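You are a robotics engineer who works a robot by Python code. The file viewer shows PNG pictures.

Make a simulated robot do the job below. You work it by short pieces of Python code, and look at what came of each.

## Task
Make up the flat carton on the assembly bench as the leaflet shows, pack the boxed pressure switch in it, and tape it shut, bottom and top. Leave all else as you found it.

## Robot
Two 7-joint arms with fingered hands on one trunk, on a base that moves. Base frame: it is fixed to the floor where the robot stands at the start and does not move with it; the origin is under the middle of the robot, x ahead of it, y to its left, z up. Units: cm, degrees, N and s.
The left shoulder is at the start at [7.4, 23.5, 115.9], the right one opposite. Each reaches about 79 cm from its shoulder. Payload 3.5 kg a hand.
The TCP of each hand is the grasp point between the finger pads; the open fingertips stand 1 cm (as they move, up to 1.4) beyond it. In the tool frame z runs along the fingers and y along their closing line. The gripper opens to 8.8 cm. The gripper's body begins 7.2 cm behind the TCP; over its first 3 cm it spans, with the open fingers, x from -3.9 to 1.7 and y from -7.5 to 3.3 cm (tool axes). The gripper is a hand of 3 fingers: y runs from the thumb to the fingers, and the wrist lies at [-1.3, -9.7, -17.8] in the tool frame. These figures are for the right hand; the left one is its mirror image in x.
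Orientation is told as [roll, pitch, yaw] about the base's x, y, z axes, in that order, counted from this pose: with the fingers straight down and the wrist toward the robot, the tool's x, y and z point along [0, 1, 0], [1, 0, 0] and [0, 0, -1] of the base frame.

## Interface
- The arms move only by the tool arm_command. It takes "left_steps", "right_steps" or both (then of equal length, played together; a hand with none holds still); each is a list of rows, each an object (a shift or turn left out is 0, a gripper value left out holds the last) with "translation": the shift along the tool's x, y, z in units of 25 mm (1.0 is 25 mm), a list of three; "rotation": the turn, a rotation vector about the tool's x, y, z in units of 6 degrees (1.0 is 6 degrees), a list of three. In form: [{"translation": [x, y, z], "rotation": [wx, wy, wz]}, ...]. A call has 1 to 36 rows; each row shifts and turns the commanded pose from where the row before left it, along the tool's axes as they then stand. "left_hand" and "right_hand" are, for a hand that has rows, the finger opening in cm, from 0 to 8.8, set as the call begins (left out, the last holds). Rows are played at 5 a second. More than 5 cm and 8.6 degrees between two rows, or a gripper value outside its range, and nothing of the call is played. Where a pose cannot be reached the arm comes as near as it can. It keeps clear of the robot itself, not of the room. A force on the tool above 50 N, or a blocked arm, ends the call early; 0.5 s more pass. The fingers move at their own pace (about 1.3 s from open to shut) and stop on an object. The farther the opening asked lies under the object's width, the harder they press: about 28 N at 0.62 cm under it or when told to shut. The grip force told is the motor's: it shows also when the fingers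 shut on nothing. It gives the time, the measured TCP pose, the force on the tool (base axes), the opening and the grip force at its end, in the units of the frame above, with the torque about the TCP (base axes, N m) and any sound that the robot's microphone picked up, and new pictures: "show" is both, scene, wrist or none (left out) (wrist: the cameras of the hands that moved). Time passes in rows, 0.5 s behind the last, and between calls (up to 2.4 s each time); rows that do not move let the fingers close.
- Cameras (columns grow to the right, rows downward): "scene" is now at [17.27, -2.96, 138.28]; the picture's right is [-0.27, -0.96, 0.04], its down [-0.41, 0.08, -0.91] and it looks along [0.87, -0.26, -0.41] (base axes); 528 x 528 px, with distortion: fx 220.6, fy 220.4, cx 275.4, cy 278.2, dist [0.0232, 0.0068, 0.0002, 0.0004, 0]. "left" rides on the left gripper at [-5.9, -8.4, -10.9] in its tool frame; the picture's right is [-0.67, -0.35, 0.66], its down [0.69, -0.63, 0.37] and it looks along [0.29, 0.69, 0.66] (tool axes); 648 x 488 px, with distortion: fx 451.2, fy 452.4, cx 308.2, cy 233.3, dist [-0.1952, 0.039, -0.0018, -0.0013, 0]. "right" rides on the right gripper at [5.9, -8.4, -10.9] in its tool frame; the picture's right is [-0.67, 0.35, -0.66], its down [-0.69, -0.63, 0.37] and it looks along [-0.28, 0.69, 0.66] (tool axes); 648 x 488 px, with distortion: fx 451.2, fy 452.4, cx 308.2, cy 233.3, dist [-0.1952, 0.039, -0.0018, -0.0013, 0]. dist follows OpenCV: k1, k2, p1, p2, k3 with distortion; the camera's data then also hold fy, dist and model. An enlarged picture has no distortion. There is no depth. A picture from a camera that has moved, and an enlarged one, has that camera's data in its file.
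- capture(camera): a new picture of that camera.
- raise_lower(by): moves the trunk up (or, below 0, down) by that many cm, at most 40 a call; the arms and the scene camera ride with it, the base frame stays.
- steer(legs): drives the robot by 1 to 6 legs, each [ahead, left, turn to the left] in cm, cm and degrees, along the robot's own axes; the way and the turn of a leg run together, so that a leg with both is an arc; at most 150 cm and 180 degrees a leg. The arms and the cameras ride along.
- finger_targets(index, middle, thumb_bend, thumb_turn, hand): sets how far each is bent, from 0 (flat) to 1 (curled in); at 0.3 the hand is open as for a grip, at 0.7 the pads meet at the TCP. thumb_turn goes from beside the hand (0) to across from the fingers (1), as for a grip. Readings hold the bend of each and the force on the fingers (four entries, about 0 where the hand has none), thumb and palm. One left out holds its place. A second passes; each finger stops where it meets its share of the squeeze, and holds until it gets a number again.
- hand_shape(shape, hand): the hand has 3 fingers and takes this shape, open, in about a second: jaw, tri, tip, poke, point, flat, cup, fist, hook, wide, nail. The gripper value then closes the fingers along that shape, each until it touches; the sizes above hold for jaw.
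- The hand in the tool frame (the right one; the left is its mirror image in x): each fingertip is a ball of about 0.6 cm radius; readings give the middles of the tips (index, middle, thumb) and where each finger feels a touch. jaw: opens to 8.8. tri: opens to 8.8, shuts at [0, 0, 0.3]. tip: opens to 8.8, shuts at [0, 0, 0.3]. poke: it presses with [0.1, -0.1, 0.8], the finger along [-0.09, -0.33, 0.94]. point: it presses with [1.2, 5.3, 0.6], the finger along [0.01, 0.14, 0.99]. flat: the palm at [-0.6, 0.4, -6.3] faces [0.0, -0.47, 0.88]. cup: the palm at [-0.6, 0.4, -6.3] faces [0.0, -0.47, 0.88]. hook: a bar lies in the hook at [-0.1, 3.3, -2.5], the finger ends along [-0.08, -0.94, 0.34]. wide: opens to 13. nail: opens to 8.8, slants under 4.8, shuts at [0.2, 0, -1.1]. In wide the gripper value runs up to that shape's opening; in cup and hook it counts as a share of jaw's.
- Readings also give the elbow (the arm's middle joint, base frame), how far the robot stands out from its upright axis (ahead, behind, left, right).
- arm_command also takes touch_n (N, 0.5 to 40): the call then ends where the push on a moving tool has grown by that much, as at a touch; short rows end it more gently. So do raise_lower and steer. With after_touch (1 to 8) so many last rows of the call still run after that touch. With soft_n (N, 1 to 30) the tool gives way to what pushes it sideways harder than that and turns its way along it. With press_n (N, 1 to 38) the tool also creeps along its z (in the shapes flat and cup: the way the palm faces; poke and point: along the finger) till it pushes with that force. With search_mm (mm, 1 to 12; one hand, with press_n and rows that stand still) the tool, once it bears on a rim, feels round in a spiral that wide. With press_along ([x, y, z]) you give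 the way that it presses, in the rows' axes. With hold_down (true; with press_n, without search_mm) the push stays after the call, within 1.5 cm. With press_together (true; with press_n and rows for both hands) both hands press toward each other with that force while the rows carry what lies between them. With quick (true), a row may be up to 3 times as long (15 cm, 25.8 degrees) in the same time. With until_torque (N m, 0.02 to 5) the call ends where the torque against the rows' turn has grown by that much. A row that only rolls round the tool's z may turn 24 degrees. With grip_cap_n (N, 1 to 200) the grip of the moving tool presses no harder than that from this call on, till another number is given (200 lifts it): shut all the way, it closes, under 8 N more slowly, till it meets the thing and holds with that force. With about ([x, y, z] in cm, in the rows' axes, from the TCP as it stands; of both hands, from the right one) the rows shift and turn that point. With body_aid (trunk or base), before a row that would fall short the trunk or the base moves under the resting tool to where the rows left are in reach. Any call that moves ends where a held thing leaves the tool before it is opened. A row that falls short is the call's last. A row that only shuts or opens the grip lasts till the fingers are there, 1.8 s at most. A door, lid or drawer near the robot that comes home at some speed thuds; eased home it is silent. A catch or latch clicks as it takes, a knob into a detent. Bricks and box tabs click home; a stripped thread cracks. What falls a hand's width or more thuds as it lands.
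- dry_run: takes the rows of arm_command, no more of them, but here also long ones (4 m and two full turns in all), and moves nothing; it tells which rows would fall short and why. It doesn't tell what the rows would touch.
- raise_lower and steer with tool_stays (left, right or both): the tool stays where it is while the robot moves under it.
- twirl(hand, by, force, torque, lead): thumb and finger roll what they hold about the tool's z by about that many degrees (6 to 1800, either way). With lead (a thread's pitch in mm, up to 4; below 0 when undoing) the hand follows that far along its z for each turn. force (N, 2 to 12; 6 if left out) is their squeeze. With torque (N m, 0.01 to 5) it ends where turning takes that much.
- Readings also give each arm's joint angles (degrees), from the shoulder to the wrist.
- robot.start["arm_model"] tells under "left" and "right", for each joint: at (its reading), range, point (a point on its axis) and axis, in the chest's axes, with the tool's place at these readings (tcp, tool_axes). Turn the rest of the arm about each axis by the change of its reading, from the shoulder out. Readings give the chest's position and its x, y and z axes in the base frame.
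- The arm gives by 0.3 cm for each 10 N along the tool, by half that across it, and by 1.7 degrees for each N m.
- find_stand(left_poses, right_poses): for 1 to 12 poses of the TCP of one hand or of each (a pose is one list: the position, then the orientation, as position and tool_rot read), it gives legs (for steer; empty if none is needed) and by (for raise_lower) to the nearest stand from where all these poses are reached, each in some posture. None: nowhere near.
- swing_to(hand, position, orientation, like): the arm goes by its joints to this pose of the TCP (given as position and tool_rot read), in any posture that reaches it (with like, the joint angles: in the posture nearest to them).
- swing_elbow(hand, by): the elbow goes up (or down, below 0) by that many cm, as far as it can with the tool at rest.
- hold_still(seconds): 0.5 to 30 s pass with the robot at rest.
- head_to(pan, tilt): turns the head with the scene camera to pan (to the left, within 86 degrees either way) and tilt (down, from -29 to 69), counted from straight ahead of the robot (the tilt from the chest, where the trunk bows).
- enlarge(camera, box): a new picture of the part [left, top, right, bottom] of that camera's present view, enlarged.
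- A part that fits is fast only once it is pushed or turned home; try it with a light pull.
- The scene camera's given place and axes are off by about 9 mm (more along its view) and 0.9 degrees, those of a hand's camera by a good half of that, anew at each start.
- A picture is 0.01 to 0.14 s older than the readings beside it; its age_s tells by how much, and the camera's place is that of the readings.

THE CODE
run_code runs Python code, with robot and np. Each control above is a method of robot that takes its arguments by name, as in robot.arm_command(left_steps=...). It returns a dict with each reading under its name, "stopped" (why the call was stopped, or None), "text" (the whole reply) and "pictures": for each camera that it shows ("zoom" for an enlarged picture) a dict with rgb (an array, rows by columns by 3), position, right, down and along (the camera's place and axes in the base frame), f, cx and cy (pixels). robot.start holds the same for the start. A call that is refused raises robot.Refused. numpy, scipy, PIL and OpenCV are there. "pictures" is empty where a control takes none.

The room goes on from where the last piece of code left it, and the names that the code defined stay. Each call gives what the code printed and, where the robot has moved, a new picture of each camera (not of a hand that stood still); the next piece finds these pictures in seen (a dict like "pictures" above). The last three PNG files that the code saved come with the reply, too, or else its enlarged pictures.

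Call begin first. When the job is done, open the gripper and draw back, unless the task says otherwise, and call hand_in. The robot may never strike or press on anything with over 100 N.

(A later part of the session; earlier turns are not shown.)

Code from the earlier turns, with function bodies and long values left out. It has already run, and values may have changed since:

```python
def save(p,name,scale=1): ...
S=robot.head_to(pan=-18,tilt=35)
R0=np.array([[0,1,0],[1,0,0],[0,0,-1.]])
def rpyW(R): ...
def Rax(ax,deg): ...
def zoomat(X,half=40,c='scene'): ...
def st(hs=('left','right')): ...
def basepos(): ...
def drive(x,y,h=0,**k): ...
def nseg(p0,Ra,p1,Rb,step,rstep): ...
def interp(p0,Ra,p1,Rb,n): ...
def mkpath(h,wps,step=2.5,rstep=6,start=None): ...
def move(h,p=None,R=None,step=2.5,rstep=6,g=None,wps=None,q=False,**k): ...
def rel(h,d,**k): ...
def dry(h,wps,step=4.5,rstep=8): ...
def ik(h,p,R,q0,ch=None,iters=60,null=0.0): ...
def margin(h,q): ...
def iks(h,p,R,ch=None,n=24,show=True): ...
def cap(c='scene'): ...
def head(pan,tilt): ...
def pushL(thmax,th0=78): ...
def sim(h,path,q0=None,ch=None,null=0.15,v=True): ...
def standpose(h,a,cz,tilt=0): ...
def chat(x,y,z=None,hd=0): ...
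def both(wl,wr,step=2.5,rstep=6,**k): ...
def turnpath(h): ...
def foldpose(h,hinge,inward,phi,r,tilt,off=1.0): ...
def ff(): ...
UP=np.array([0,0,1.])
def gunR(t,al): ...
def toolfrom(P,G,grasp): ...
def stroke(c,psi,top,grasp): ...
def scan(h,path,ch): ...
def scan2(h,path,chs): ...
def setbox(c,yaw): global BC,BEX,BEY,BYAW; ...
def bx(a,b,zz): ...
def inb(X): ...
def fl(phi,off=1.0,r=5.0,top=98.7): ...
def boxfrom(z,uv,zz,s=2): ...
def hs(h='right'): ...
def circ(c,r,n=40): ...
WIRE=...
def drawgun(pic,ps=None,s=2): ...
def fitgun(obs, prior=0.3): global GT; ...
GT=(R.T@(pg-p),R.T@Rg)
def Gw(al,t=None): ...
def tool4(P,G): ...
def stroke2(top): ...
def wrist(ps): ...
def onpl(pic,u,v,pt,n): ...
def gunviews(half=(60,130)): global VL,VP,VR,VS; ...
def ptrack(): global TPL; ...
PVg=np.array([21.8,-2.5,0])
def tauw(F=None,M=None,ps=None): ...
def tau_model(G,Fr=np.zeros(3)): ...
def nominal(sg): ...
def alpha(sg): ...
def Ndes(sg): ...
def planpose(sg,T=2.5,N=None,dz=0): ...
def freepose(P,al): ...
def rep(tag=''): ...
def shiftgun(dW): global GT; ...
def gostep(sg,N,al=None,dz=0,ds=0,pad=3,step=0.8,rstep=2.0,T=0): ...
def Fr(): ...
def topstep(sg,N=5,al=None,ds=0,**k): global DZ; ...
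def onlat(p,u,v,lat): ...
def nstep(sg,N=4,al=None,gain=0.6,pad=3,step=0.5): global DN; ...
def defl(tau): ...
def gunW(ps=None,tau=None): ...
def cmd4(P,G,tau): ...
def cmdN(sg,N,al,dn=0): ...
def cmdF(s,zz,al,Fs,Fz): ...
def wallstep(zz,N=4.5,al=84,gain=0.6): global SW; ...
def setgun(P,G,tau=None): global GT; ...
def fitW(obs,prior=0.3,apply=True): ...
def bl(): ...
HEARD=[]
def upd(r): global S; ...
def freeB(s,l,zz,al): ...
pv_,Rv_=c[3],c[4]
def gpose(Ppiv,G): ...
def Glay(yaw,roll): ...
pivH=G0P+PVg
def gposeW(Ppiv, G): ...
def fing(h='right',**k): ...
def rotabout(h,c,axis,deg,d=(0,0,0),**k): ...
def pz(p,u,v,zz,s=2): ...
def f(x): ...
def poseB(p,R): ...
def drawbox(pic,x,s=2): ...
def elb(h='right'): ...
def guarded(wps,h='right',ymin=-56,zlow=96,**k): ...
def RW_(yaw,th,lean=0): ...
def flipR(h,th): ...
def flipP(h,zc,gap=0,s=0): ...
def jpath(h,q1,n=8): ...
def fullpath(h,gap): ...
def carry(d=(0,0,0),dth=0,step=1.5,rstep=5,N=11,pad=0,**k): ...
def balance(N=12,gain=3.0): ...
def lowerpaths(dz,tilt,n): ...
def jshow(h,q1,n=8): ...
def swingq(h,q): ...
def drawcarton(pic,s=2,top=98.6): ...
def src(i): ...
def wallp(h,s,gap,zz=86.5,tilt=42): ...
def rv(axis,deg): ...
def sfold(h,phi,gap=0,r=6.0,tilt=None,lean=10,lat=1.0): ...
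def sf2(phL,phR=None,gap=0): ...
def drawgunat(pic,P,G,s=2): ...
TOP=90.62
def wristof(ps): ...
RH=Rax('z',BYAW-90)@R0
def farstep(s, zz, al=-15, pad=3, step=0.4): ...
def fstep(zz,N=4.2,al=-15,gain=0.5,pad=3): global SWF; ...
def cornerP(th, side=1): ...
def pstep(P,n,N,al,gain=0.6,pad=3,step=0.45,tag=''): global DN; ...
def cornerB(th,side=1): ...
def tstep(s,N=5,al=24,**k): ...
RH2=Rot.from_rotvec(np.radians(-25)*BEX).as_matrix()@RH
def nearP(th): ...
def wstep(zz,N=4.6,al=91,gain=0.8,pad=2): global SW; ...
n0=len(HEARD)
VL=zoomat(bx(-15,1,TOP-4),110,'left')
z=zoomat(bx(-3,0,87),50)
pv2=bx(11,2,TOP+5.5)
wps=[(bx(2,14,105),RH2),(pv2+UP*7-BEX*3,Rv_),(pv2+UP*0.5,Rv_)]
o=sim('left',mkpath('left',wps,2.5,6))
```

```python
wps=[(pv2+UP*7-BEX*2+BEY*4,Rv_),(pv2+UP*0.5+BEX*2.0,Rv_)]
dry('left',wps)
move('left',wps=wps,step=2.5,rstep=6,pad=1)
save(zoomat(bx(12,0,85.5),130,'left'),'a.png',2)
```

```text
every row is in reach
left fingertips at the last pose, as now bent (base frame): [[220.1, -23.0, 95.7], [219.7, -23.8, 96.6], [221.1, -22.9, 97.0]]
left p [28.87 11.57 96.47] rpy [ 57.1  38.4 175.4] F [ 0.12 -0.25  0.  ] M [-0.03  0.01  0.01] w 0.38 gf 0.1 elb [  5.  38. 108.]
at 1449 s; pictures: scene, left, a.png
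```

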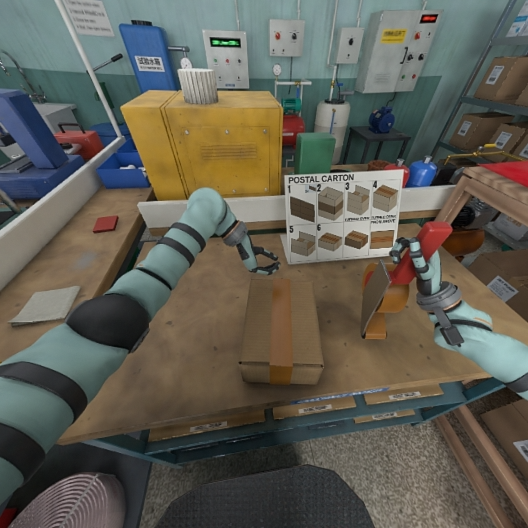

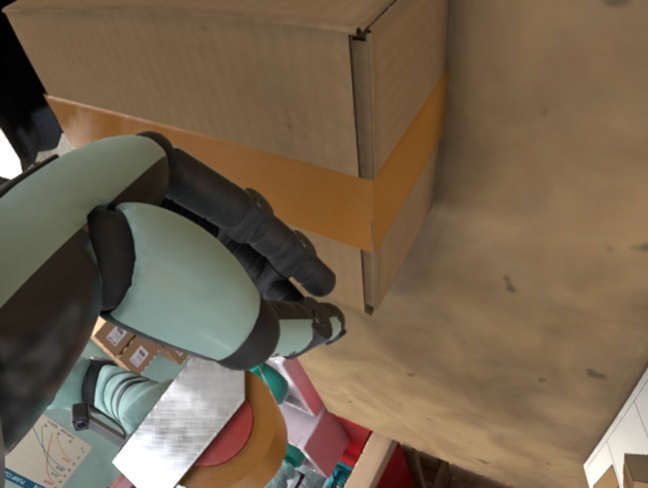

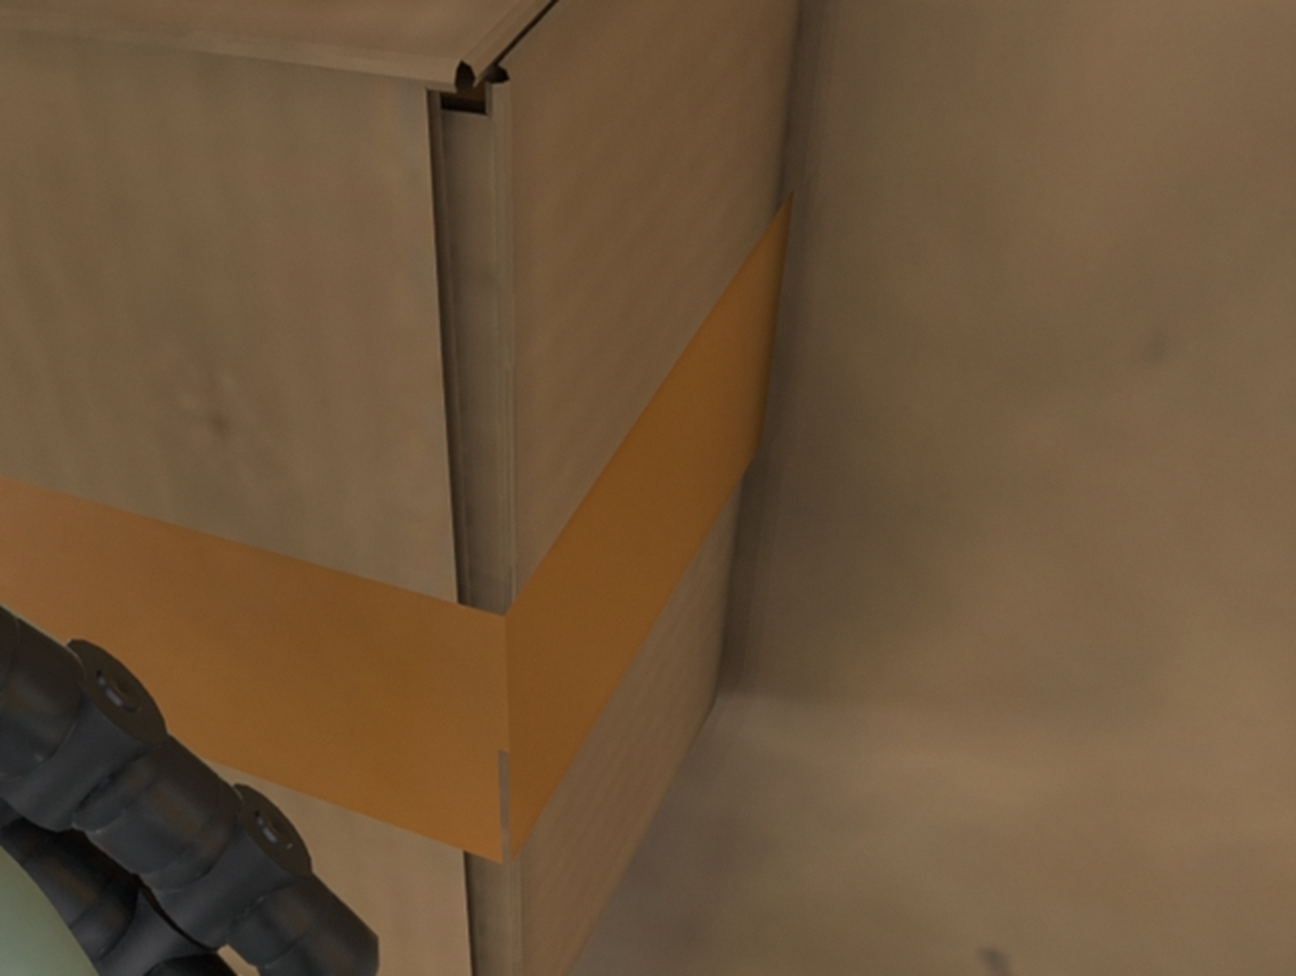

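```python
move('left',wps=[(pv2+UP*8-BEX*2+BEY*6,Rv_),([8,42,112],Rax('z',-60)@R0)],g=4.4,q=True);st('left')
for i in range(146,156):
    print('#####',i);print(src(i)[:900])
hs();print(GT,S['right_joint angles'])
```

```text
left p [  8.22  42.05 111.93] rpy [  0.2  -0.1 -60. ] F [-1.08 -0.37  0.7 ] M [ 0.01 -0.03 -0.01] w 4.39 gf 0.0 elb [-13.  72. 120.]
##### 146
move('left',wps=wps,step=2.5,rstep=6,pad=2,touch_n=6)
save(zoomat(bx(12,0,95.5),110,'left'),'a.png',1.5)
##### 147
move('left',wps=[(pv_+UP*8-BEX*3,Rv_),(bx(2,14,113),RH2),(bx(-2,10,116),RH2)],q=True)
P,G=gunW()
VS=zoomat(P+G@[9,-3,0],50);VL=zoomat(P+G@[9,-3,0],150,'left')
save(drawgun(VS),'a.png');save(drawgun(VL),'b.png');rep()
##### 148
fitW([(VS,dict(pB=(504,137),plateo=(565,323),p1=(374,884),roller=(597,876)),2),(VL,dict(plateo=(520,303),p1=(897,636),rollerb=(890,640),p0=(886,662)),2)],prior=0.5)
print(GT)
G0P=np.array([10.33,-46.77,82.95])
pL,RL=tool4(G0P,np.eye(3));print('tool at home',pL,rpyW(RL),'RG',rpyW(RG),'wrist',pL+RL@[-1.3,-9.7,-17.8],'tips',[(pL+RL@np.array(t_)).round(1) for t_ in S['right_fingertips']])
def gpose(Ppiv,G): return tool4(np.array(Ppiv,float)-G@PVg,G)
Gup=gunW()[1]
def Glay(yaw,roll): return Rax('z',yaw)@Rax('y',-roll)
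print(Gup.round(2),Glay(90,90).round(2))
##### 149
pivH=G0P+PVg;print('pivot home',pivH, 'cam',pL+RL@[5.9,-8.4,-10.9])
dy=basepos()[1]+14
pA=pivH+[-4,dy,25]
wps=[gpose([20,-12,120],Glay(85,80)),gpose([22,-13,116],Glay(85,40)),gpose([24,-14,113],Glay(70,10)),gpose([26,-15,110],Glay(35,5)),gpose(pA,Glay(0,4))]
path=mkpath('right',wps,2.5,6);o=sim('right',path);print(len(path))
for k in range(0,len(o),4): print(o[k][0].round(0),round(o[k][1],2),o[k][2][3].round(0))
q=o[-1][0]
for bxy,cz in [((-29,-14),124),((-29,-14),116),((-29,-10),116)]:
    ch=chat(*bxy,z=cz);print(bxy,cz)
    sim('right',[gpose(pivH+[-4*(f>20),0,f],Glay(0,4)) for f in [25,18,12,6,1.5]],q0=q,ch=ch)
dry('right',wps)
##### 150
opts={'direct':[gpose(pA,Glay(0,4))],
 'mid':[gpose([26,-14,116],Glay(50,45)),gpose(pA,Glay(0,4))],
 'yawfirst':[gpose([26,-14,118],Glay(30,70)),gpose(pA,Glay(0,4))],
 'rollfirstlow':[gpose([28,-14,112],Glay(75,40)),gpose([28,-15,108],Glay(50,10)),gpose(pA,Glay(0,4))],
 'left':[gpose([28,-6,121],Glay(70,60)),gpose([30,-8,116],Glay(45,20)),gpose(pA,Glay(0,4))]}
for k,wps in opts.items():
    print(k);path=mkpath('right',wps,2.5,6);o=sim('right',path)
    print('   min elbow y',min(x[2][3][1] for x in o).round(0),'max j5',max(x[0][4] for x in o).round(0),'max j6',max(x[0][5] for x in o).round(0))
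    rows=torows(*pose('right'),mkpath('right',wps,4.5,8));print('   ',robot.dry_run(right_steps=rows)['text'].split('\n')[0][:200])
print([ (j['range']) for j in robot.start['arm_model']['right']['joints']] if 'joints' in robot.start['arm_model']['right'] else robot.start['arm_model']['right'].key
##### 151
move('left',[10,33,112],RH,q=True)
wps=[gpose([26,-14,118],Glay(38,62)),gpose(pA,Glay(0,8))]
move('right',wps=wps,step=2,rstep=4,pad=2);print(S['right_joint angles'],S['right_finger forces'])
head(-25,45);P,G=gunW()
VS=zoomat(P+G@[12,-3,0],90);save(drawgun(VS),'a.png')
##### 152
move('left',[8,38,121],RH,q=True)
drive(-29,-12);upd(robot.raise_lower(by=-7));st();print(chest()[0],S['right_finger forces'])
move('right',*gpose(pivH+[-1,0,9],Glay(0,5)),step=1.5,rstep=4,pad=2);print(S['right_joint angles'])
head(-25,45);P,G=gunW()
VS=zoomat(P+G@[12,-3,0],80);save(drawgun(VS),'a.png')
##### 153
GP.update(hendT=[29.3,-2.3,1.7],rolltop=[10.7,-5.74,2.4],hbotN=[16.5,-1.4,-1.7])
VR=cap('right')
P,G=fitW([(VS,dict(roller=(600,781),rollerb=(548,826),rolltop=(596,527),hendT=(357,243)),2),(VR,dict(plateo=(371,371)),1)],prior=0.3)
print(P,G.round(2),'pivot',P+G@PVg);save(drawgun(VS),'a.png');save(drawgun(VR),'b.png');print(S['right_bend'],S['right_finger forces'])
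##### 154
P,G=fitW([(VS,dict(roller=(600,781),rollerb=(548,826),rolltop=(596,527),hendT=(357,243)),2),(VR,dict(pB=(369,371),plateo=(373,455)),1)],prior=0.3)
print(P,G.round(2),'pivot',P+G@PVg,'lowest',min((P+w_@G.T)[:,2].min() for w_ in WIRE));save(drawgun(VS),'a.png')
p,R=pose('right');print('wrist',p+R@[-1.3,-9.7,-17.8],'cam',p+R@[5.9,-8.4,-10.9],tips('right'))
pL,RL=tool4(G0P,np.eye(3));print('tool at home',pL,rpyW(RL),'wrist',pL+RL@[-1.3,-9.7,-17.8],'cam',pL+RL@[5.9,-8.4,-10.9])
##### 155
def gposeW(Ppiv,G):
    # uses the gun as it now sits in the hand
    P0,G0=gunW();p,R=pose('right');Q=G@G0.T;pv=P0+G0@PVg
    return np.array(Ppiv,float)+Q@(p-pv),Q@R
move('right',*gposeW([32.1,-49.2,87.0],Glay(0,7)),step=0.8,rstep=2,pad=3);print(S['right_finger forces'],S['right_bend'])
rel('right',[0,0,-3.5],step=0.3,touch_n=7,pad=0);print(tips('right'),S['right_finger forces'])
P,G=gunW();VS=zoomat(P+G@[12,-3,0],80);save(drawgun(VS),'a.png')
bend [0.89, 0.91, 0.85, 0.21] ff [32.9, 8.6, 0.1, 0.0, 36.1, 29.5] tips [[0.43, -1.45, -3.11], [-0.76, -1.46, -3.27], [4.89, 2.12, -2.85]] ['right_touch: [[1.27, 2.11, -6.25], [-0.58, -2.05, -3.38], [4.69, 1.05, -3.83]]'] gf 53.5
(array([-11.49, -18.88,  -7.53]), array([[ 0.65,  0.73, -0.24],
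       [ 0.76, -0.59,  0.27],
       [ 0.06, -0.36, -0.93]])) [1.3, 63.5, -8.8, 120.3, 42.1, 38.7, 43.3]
at 1455 s; pictures: scene, left
```

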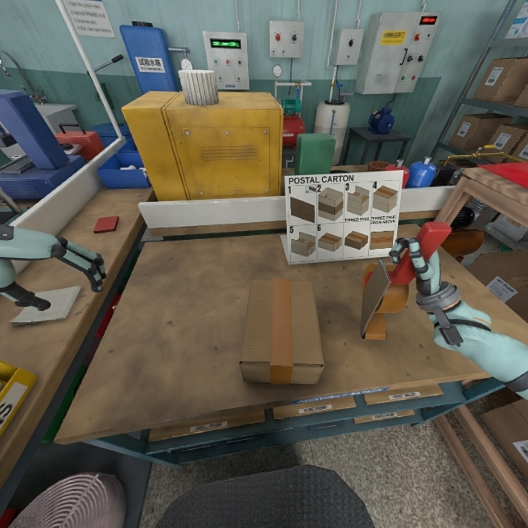

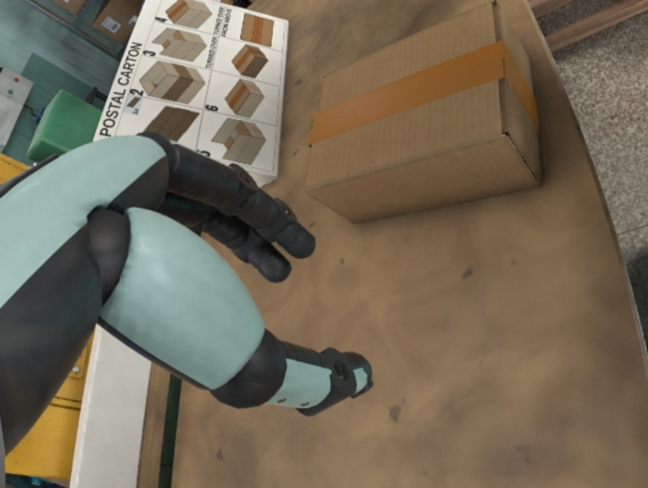

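```python
P,G=gunW();VS=zoomat(P+G@[11,-3,0],65);save(drawgun(VS),'a.png');save(drawgun(cap('right'),s=1.5),'b.png')
for yaw in [0,8]:
    pL,RL=gpose(pivH,Glay(yaw,0));print(yaw,'tool at home',pL,rpyW(RL),'wrist',pL+RL@[-1.3,-9.7,-17.8],'cam',pL+RL@[5.9,-8.4,-10.9],'tips',[(pL+RL@np.array(t_)).round(1).tolist() for t_ in S['right_fingertips']])
    for b,cz,hd in [((-28.5,-14),116,0),((-28.5,-20),112,0),((-30,-18),114,-15)]:
        print(b,cz,hd);iks('right',pL+UP*1.5,RL,chat(*b,cz,hd),n=16)
```

```text
0 tool at home [ 32.56 -52.25  78.38] [-14.16 -15.86 -37.81] wrist [ 23.29 -41.14  92.64] cam [ 29.35 -39.14  84.87] tips [[31.6, -50.0, 80.8], [30.8, -50.8, 81.2], [37.2, -48.9, 80.5]]
(-28.5, -14) 116 0
right [ 37.  13.   2.  72.  -9. -83.  67.] margin 36 elbow [ -5. -43.  92.]
right [  39.   27.  -18.   72.  135.   91. -150.] margin 22 elbow [ -4. -48.  94.]
right [  90.   44. -127.   72. -153.   70.  -82.] margin 11 elbow [  6. -49. 116.]
right [ 96.  -9. 141.  72. -30.   5. -80.] margin 6 elbow [  6. -26. 111.]
(-28.5, -20) 112 0
right [ 39.   8.   0.  78.  -9. -95.  70.] margin 31 elbow [ -4. -46.  88.]
right [  44.   27.  -26.   78.  132.  108. -154.] margin 18 elbow [ -2. -54.  92.]
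right [  99.   40. -130.   79. -147.   77.  -83.] margin 17 elbow [  7. -52. 115.]
right [106. -14. 147.  78. -19.  10. -93.] margin 0 elbow [  4. -28. 111.]
(-30, -18) 114 -15
right [ 62.   5. -24.  41.  -1. -80.  82.] margin 28 elbow [ -5. -46.  98.]
right [  92.   14. -125.   41. -136.   65. -101.] margin 22 elbow [ -0. -47. 110.]
right [  60.   -3.    1.   41.  114.   73. -149.] margin 20 elbow [ -5. -42.  97.]
right [  85.  -22.  103.   41.   36.   36. -138.] margin 1 elbow [ -3. -34. 104.]
8 tool at home [ 32.97 -52.16  78.38] [-14.16 -15.86 -29.81] wrist [ 22.25 -42.45  92.64] cam [ 27.97 -39.63  84.87] tips [[31.7, -50.1, 80.8], [31.0, -51.0, 81.2], [37.1, -48.2, 80.5]]
(-28.5, -14) 116 0
right [ 35.  18.  -2.  75.  -2. -79.  62.] margin 41 elbow [ -6. -45.  92.]
right [  38.   34.  -25.   75.  146.   85. -147.] margin 18 elbow [ -5. -51.  95.]
right [ 54. -17.  63.  76. -44. -44.  10.] margin 6 elbow [ -3. -28.  95.]
right [ 77. -19. 103.  76. 115.  23. 149.] margin 4 elbow [  2. -25. 103.]
right [  88.   48. -124.   76. -161.   67.  -83.] margin 3 elbow [  5. -51. 116.]
(-28.5, -20) 112 0
right [ 37.  13.  -4.  81.  -1. -91.  66.] margin 36 elbow [ -5. -48.  88.]
right [  44.   34.  -32.   82.  143.  101. -151.] margin 21 elbow [ -3. -57.  93.]
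right [  98.   44. -128.   82. -155.   73.  -83.] margin 9 elbow [  7. -54. 115.]
right [102. -19. 137.  82. -64.  -6. -38.] margin 4 elbow [  3. -27. 109.]
(-30, -18) 114 -15
right [ 59.  10. -29.  47.   5. -75.  76.] margin 33 elbow [ -6. -48.  97.]
right [  93.   18. -125.   48. -140.   59.  -98.] margin 22 elbow [ -0. -49. 111.]
right [  57.    4.  -15.   47.  132.   72. -152.] margin 20 elbow [ -6. -46.  96.]
right [  95.  -19.  133.   48.    8.   18. -126.] margin 4 elbow [ -1. -34. 108.]
at 1455 s; pictures: a.png, b.png
```

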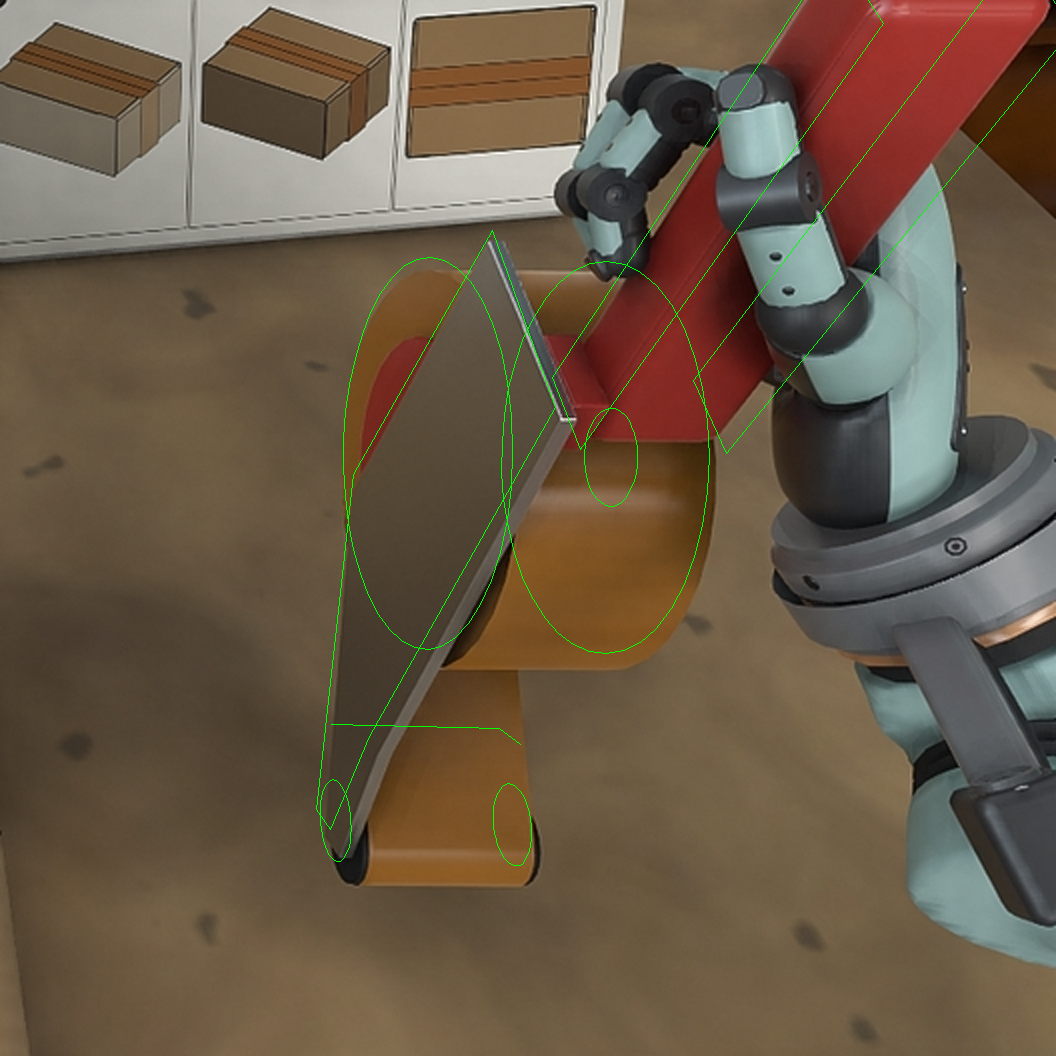

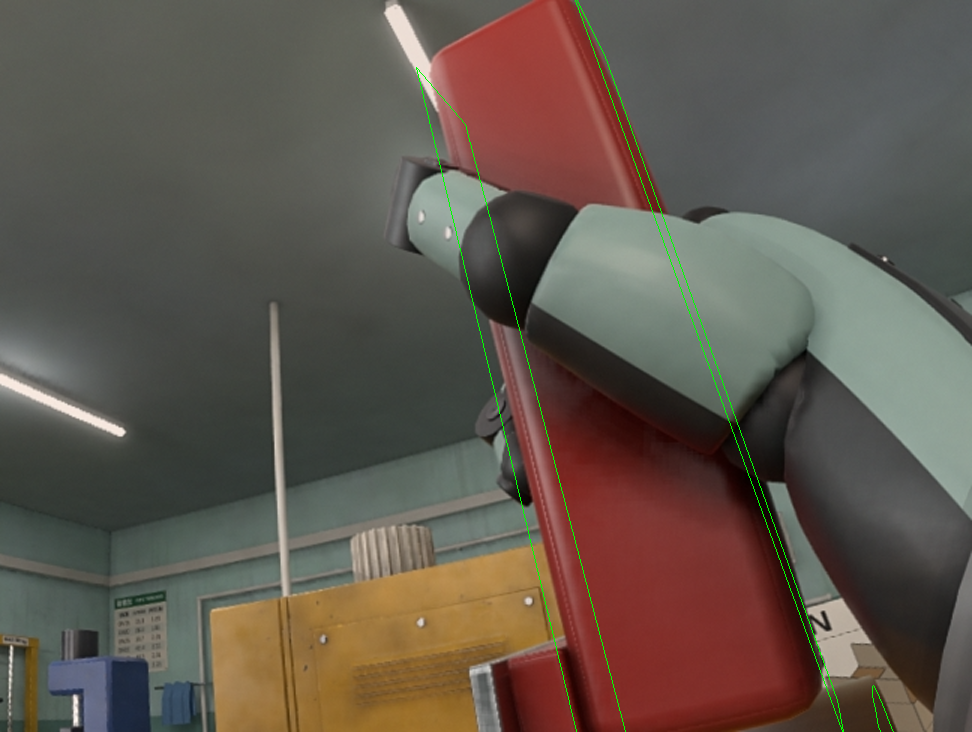

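```python
VR=cap('right')
fitW([(VS,dict(pB=(491,242),plateo=(561,420),plate=(575,420),pC=(349,498),p1=(342,858),roller=(522,848)),2),(VR,dict(pB=(563/1.5,640/1.5),plateo=(471/1.5,669/1.5)),1)],prior=0.4);rep()
def rp(P,yaw,roll): return tool4(P,Glay(yaw,roll))
h0=rp([24,-17,89],81,88)
PATH=[rp([21,-24,88.5],65,68),rp([17,-31,88.5],45,48),rp([13,-39,88.5],22,28),rp([10.5,-45,88.0],3,12)]
print('low',[round(min((ps[0]+ps[1]@GT[0]+w_@(ps[1]@GT[1]).T)[:,2].min() for w_ in WIRE),1) for ps in [h0]+PATH])
o=sim('right',mkpath('right',[h0]));q=o[-1][0]
for b,cz in [((-29,-10),116),((-29,-13),116),((-30,-8),116)]:
    qq=q.copy();b0=basepos()
    for f_ in np.linspace(0,1,12): qq,e,pp=ik('right',*h0,qq,chat(b0[0]+(b[0]-b0[0])*f_,b0[1]+(b[1]-b0[1])*f_,cz),20,.15)
    print(b,qq.round(0),pp[3].round(0));prev=h0
    for ps in PATH+[gpose(pivH+[0,0,2.3],Glay(0,6))]:
        for p_,R_ in interp(*prev,*ps,nseg(*prev,*ps,3,8)): qq,e,pp=ik('right',p_,R_,qq,chat(*b,cz),20,.15)
        prev=ps;print('   ',round(e,1),round(margin('right',qq)),qq.round(0),'elb',pp[3].round(0),'wr',pp[5].round(0),'tcp',ps[0].round(0))
```

```text
res mm [-1.   0.4  0.7 -0.4  0.6 -0.4  0.  -0.5 -0.3  0.5  0.2 -0.3  1.2 -0.6 -1.5  1.3] rot [ 2.5 -0.2 -1.9] P [ -3.14 -21.99  88.35] w axis [ 0.05 -1.    0.  ]
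 P [ -3.17 -22.    88.35] al 3.0 F(s,l,z) [-0.6 -0.4  0.5] tau -0.12 L [-1.  -0.5  0.7] ff [32.9, 8.6, 0.1, 0.0, 36.1, 29.5] 
low [np.float64(87.7), np.float64(86.4), np.float64(85.8), np.float64(85.6), np.float64(85.0)]
right worst err 0.0 min margin 29 end q [ 36.  65. -31.  81.  33.  46.  63.] elbow [-11. -29. 105.]
(-29, -10) [ 37.  15. -19.  96.  41.   5.  28.] [ -6. -39.  92.]
    0.0 28 [ 32.   5. -10. 104.  16. -23.  37.] elb [ -9. -35.  89.] wr [ 14. -25. 104.] tcp [ 32. -15. 107.]
    0.0 36 [ 33.  13. -14. 106.  -7. -49.  63.] elb [ -8. -38.  90.] wr [ 14. -26. 104.] tcp [ 34. -22. 102.]
    0.0 42 [ 34.  19. -11.  99.  -5. -72.  68.] elb [ -7. -41.  91.] wr [ 17. -31. 103.] tcp [ 35. -36.  95.]
    0.0 42 [ 34.  19.   1.  86.  -5. -81.  66.] elb [ -7. -42.  92.] wr [ 21. -39. 100.] tcp [ 33. -50.  88.]
    0.0 43 [ 35.  20.   0.  72. -10. -74.  68.] elb [ -7. -42.  92.] wr [ 22. -41.  94.] tcp [ 33. -53.  81.]
(-29, -13) [ 38.  10. -19.  94.  40.   4.  25.] [ -6. -39.  91.]
    0.0 24 [ 33.   1. -11. 103.  10. -22.  38.] elb [ -9. -35.  89.] wr [ 14. -25. 104.] tcp [ 32. -15. 107.]
    0.0 34 [ 35.  11. -18. 104. -12. -51.  68.] elb [ -7. -40.  90.] wr [ 14. -26. 104.] tcp [ 34. -22. 102.]
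    0.0 40 [ 35.  17. -14.  98.  -8. -75.  71.] elb [ -7. -43.  91.] wr [ 17. -31. 103.] tcp [ 35. -36.  95.]
    0.0 40 [ 35.  17.  -2.  87.  -7. -85.  68.] elb [ -7. -44.  91.] wr [ 21. -39. 100.] tcp [ 33. -50.  88.]
    0.0 40 [ 35.  17.  -1.  73. -11. -78.  71.] elb [ -7. -44.  92.] wr [ 22. -41.  94.] tcp [ 33. -53.  81.]
(-30, -8) [ 38.  20. -20.  94.  42.   8.  30.] [ -6. -39.  93.]
    0.0 32 [ 32.   9.  -8. 103.  21. -21.  35.] elb [ -9. -34.  90.] wr [ 14. -25. 104.] tcp [ 32. -15. 107.]
    0.0 37 [ 33.  14. -11. 104.  -3. -46.  59.] elb [ -9. -37.  90.] wr [ 14. -26. 104.] tcp [ 34. -22. 102.]
    0.0 44 [ 34.  21.  -9.  96.  -4. -69.  66.] elb [ -8. -40.  92.] wr [ 17. -31. 103.] tcp [ 35. -36.  95.]
    0.0 44 [ 36.  21.   2.  82.  -5. -78.  64.] elb [ -7. -41.  93.] wr [ 21. -39. 100.] tcp [ 33. -50.  88.]
    0.0 45 [ 37.  22.   1.  67. -10. -71.  67.] elb [ -7. -41.  93.] wr [ 22. -41.  94.] tcp [ 33. -53.  81.]
at 1455 s; pictures: none, as the robot has not moved
```

```python
move('right',*h0,step=1.8,rstep=4,q=True)
drive(-29.5,-10,tool_stays='right');rep();print(S['right_joint angles'],elb('right'))
head(-25,45)
dry('right',PATH)
move('right',wps=PATH[:2],step=1.5,rstep=3.5,pad=1);hs()
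P,G=gunW();VS=zoomat(P+G@[12,-3,0],80);save(drawgun(VS),'a.png')
```

```text
base [-29.53  -9.49   0.  ] None
 P [ 12.21 -26.21  88.96] al -0.2 F(s,l,z) [ 0.  -0.4  0.3] tau -0.14 L [-0.4  0.3  0.1] ff [30.7, 8.5, 0.0, 0.0, 33.6, 28.3] 
[36.8, 14.9, -18.4, 96.0, 35.8, 4.7, 32.4] [ -6.11 -38.13  91.53]
every row is in reach
right fingertips at the last pose, as now bent (base frame): [[242.2, -78.1, 90.5], [241.7, -79.2, 90.9], [246.6, -74.8, 91.4]]
right p [ 33.84 -22.61 102.21] rpy [ 27.  -51.  -16.6] F [-0.45 -0.69 -4.6 ] M [ 0.25 -0.29  0.01] w 4.13 gf 50.7 elb [-10. -32.  89.]
bend [0.89, 0.9, 0.85, 0.21] ff [32.5, 10.0, 0.0, 0.0, 31.8, 27.8] tips [[0.36, -1.24, -3.11], [-0.84, -1.26, -3.34], [4.78, 2.1, -2.96]] ['right_touch: [[1.18, 2.18, -6.23], [-0.59, -1.97, -3.3], [4.66, 1.16, -4.0]]'] gf 50.7
at 1470 s; pictures: scene, right, left, a.png
```

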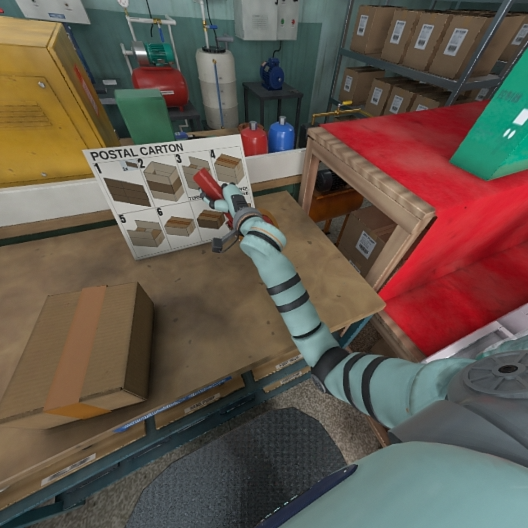

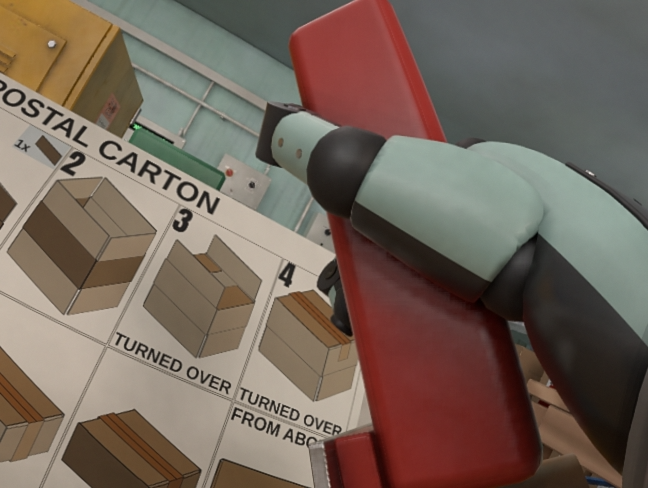

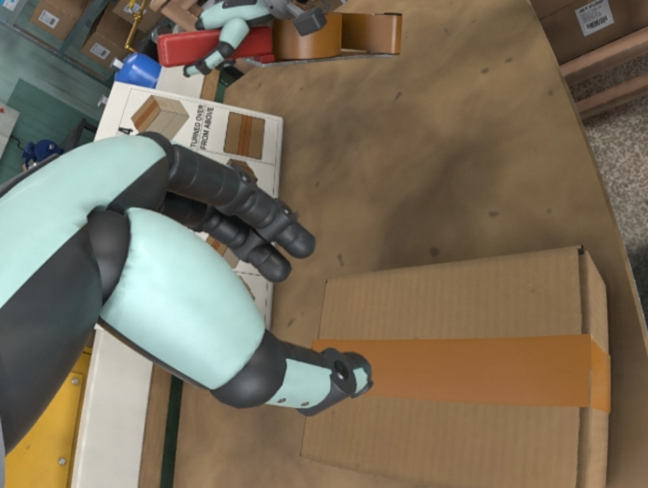

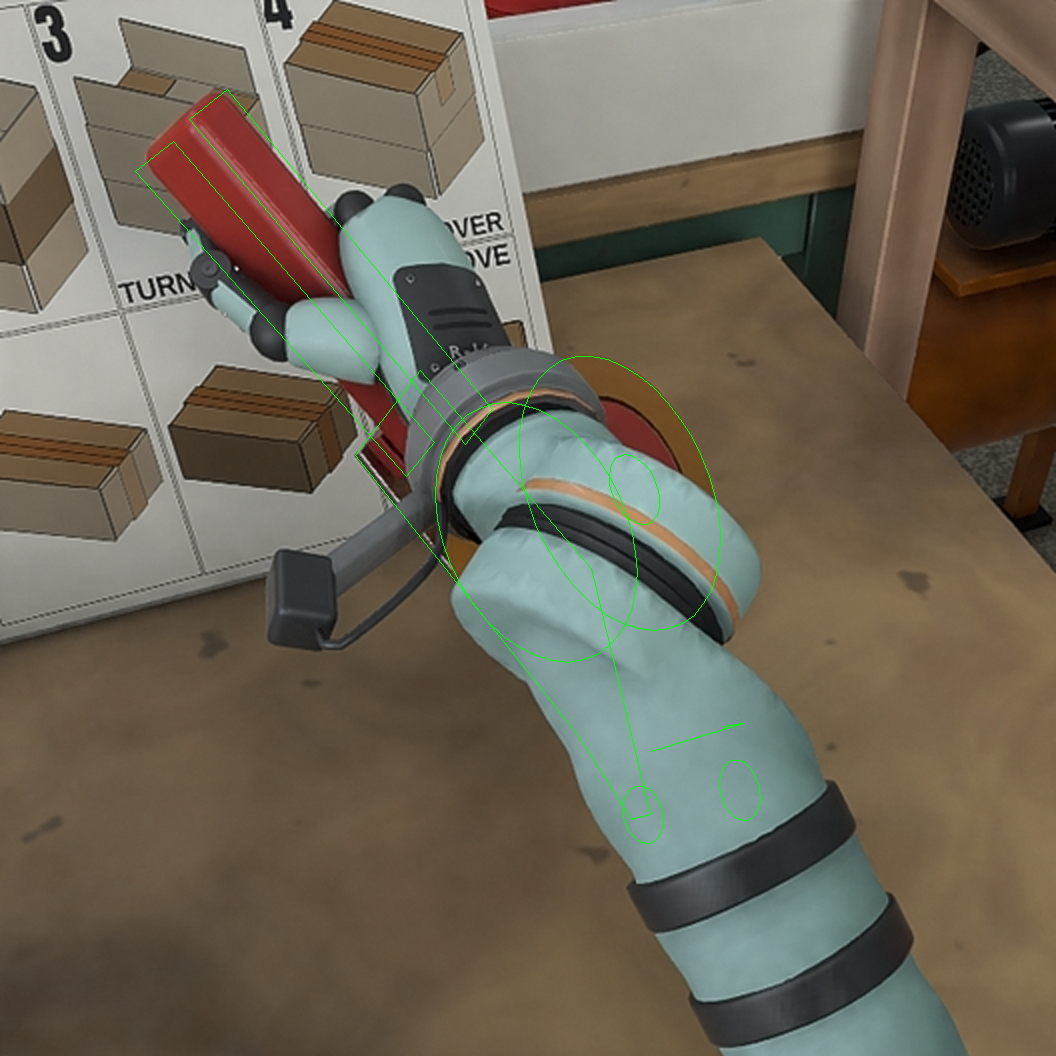

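```python
move('right',wps=PATH[2:],step=1.5,rstep=3.5,pad=2);hs()
move('left',[12,-8,106],Rax('z',-80)@Rax('y',-25)@R0,q=True);st('left')
P,G=gunW();VS=zoomat(P+G@[12,-3,0],80);VL=zoomat(P+G@[12,-3,0],150,'left');save(drawgun(VS),'a.png');save(drawgun(VL),'b.png')
```

```text
right p [ 33.33 -49.91  88.57] rpy [ -9.1 -27.1 -34.9] F [ 0.61  0.85 -3.9 ] M [-0.04 -0.45 -0.03] w 4.13 gf 50.6 elb [ -7. -39.  91.]
bend [0.89, 0.9, 0.85, 0.2] ff [33.5, 10.4, 0.1, 0.0, 30.7, 27.9] tips [[0.4, -1.29, -3.0], [-0.81, -1.32, -3.18], [4.76, 2.12, -3.05]] ['right_touch: [[1.21, 2.1, -6.34], [-0.42, -1.9, -3.31], [4.77, 1.12, -3.97]]'] gf 50.6
left p [ 12.23  -8.09 105.87] rpy [  0.2 -25.  -80.2] F [0.57 0.44 0.7 ] M [ 0.02 -0.01  0.01] w 4.39 gf 0.0 elb [ -1.  31. 105.]
at 1478 s; pictures: scene, right, left, a.png, b.png
```

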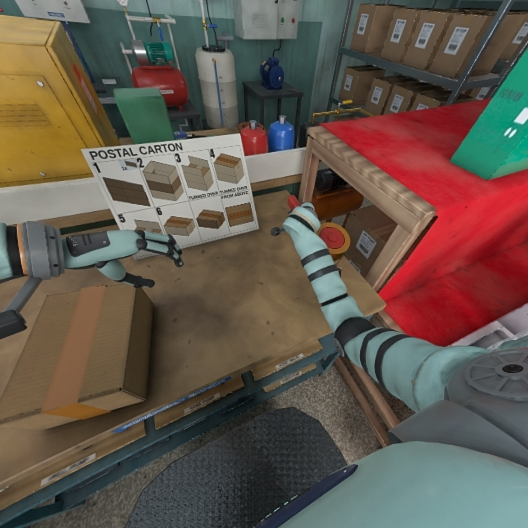

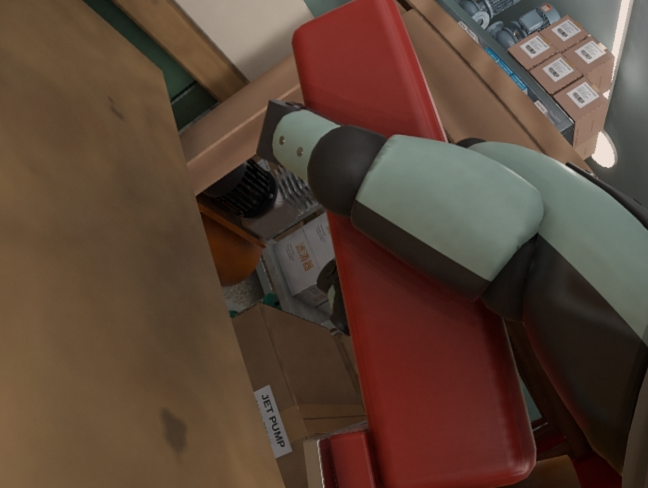

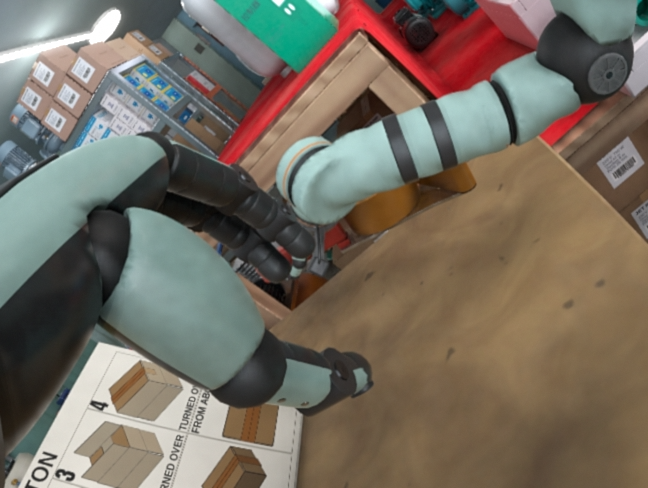

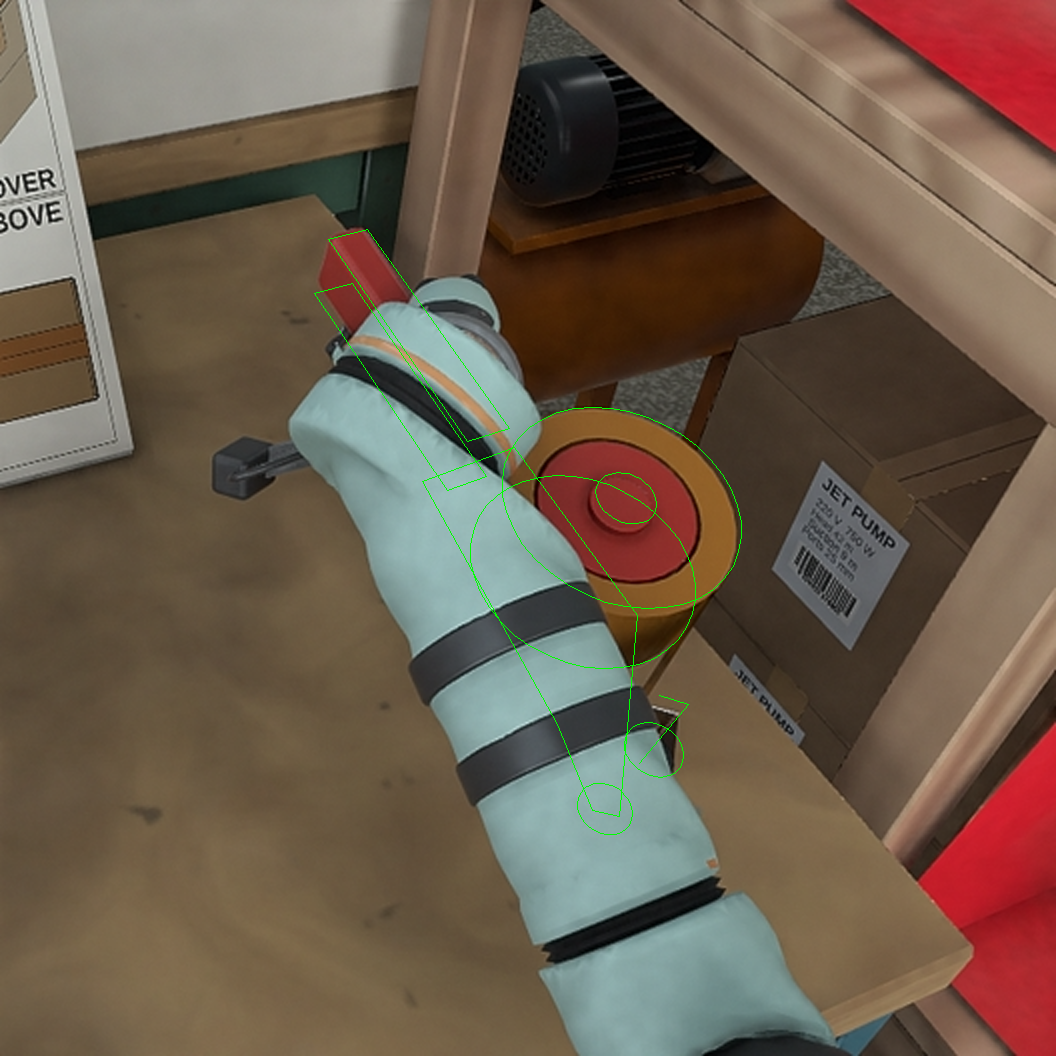

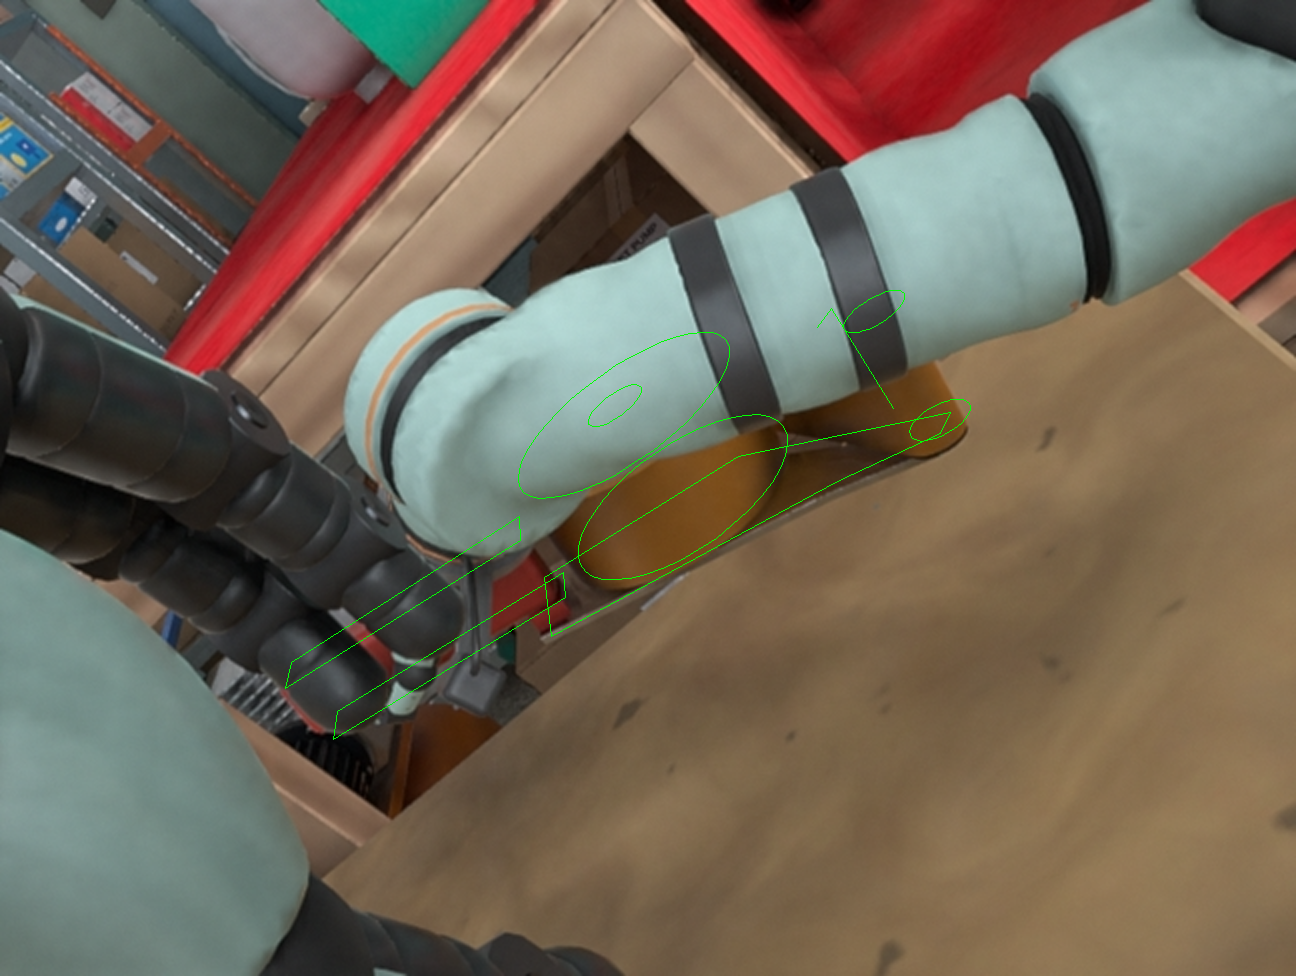

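```python
shiftgun(-0.5*UP)
Gd=Glay(0,8.5);piv=np.array([10.4,-46.2,83.0])+Gd@PVg
pd,Rd=gposeW(piv,Gd);print('tcp',pd,rpyW(Rd),'piv',piv)
for nm,t_ in [('f0.9',[0.4,-1.3,-3.1]),('f0.8',[0.4,-1.2,-1.4]),('f0.72',[0.5,0.4,0.1]),('m0.72',[-0.9,0.4,0.1]),('f0.55',[0.5,2.5,0.5]),('f0.3',[0.5,4.9,0.2]),('th.85',[4.8,2.1,-3]),('th.47',[7,-1.6,-2.9]),('th.35',[7.6,-2.3,-3.2]),('cam',[5.9,-8.4,-10.9])]: print(nm,(pd+Rd@t_).round(1))
move('right',pd+UP*1.5,Rd,step=0.8,rstep=2,pad=1)
rel('right',[0,0,-2.2],step=0.25,touch_n=2.5,pad=0);hs()
P,G=gunW();print(P,G[:,0]);VS=zoomat(P+G@[12,-3,0],80);VL=zoomat(P+G@[12,-3,0],130,'left');save(drawgun(VS),'a.png');save(drawgun(VL),'b.png')
```

```text
tcp [ 32.92 -52.13  81.97] [-11.66 -22.96 -37.36] piv [ 31.96 -48.7   86.22]
f0.9 [ 31.7 -49.9  84.2]
f0.8 [ 32.1 -50.6  82.7]
f0.72 [ 33.6 -52.   81.9]
m0.72 [ 32.6 -53.1  82.2]
f0.55 [ 35.2 -53.4  82.4]
f0.3 [ 36.9 -54.6  83.6]
th.85 [ 37.1 -48.6  84.6]
th.47 [ 35.8 -45.   82.7]
th.35 [ 35.7 -44.   82.5]
cam [ 28.7 -38.8  87.4]
right p [ 32.96 -52.04  83.35] rpy [-11.7 -23.  -37.6] F [ 0.13  0.06 -4.2 ] M [-0.05 -0.44 -0.01] w 4.16 gf 53.3 elb [ -7. -39.  91.]
right p [ 32.96 -52.02  81.73] rpy [-12.  -22.3 -37.3] F [ 0.2   0.57 -1.9 ] M [ 0.1  -0.05  0.07] w 4.18 gf 51.2 elb [ -7. -39.  91.]
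STOPPED stopped in row 9 (right hand): the force on the tool changed by as much as was asked; the commanded pose now lies on the row's line, as far along as the tool got
bend [0.89, 0.9, 0.86, 0.2] ff [31.9, 9.4, 0.0, 0.0, 33.6, 26.8] tips [[0.41, -1.31, -3.09], [-0.83, -1.34, -3.28], [4.99, 2.15, -2.99]] ['right_touch: [[1.16, 2.06, -6.25], [-0.54, -1.99, -3.26], [4.63, 1.11, -3.95]]'] gf 51.2
[ 10.45 -46.22  83.05] [0.99 0.01 0.14]
at 1482 s; pictures: scene, right, a.png, b.png
```

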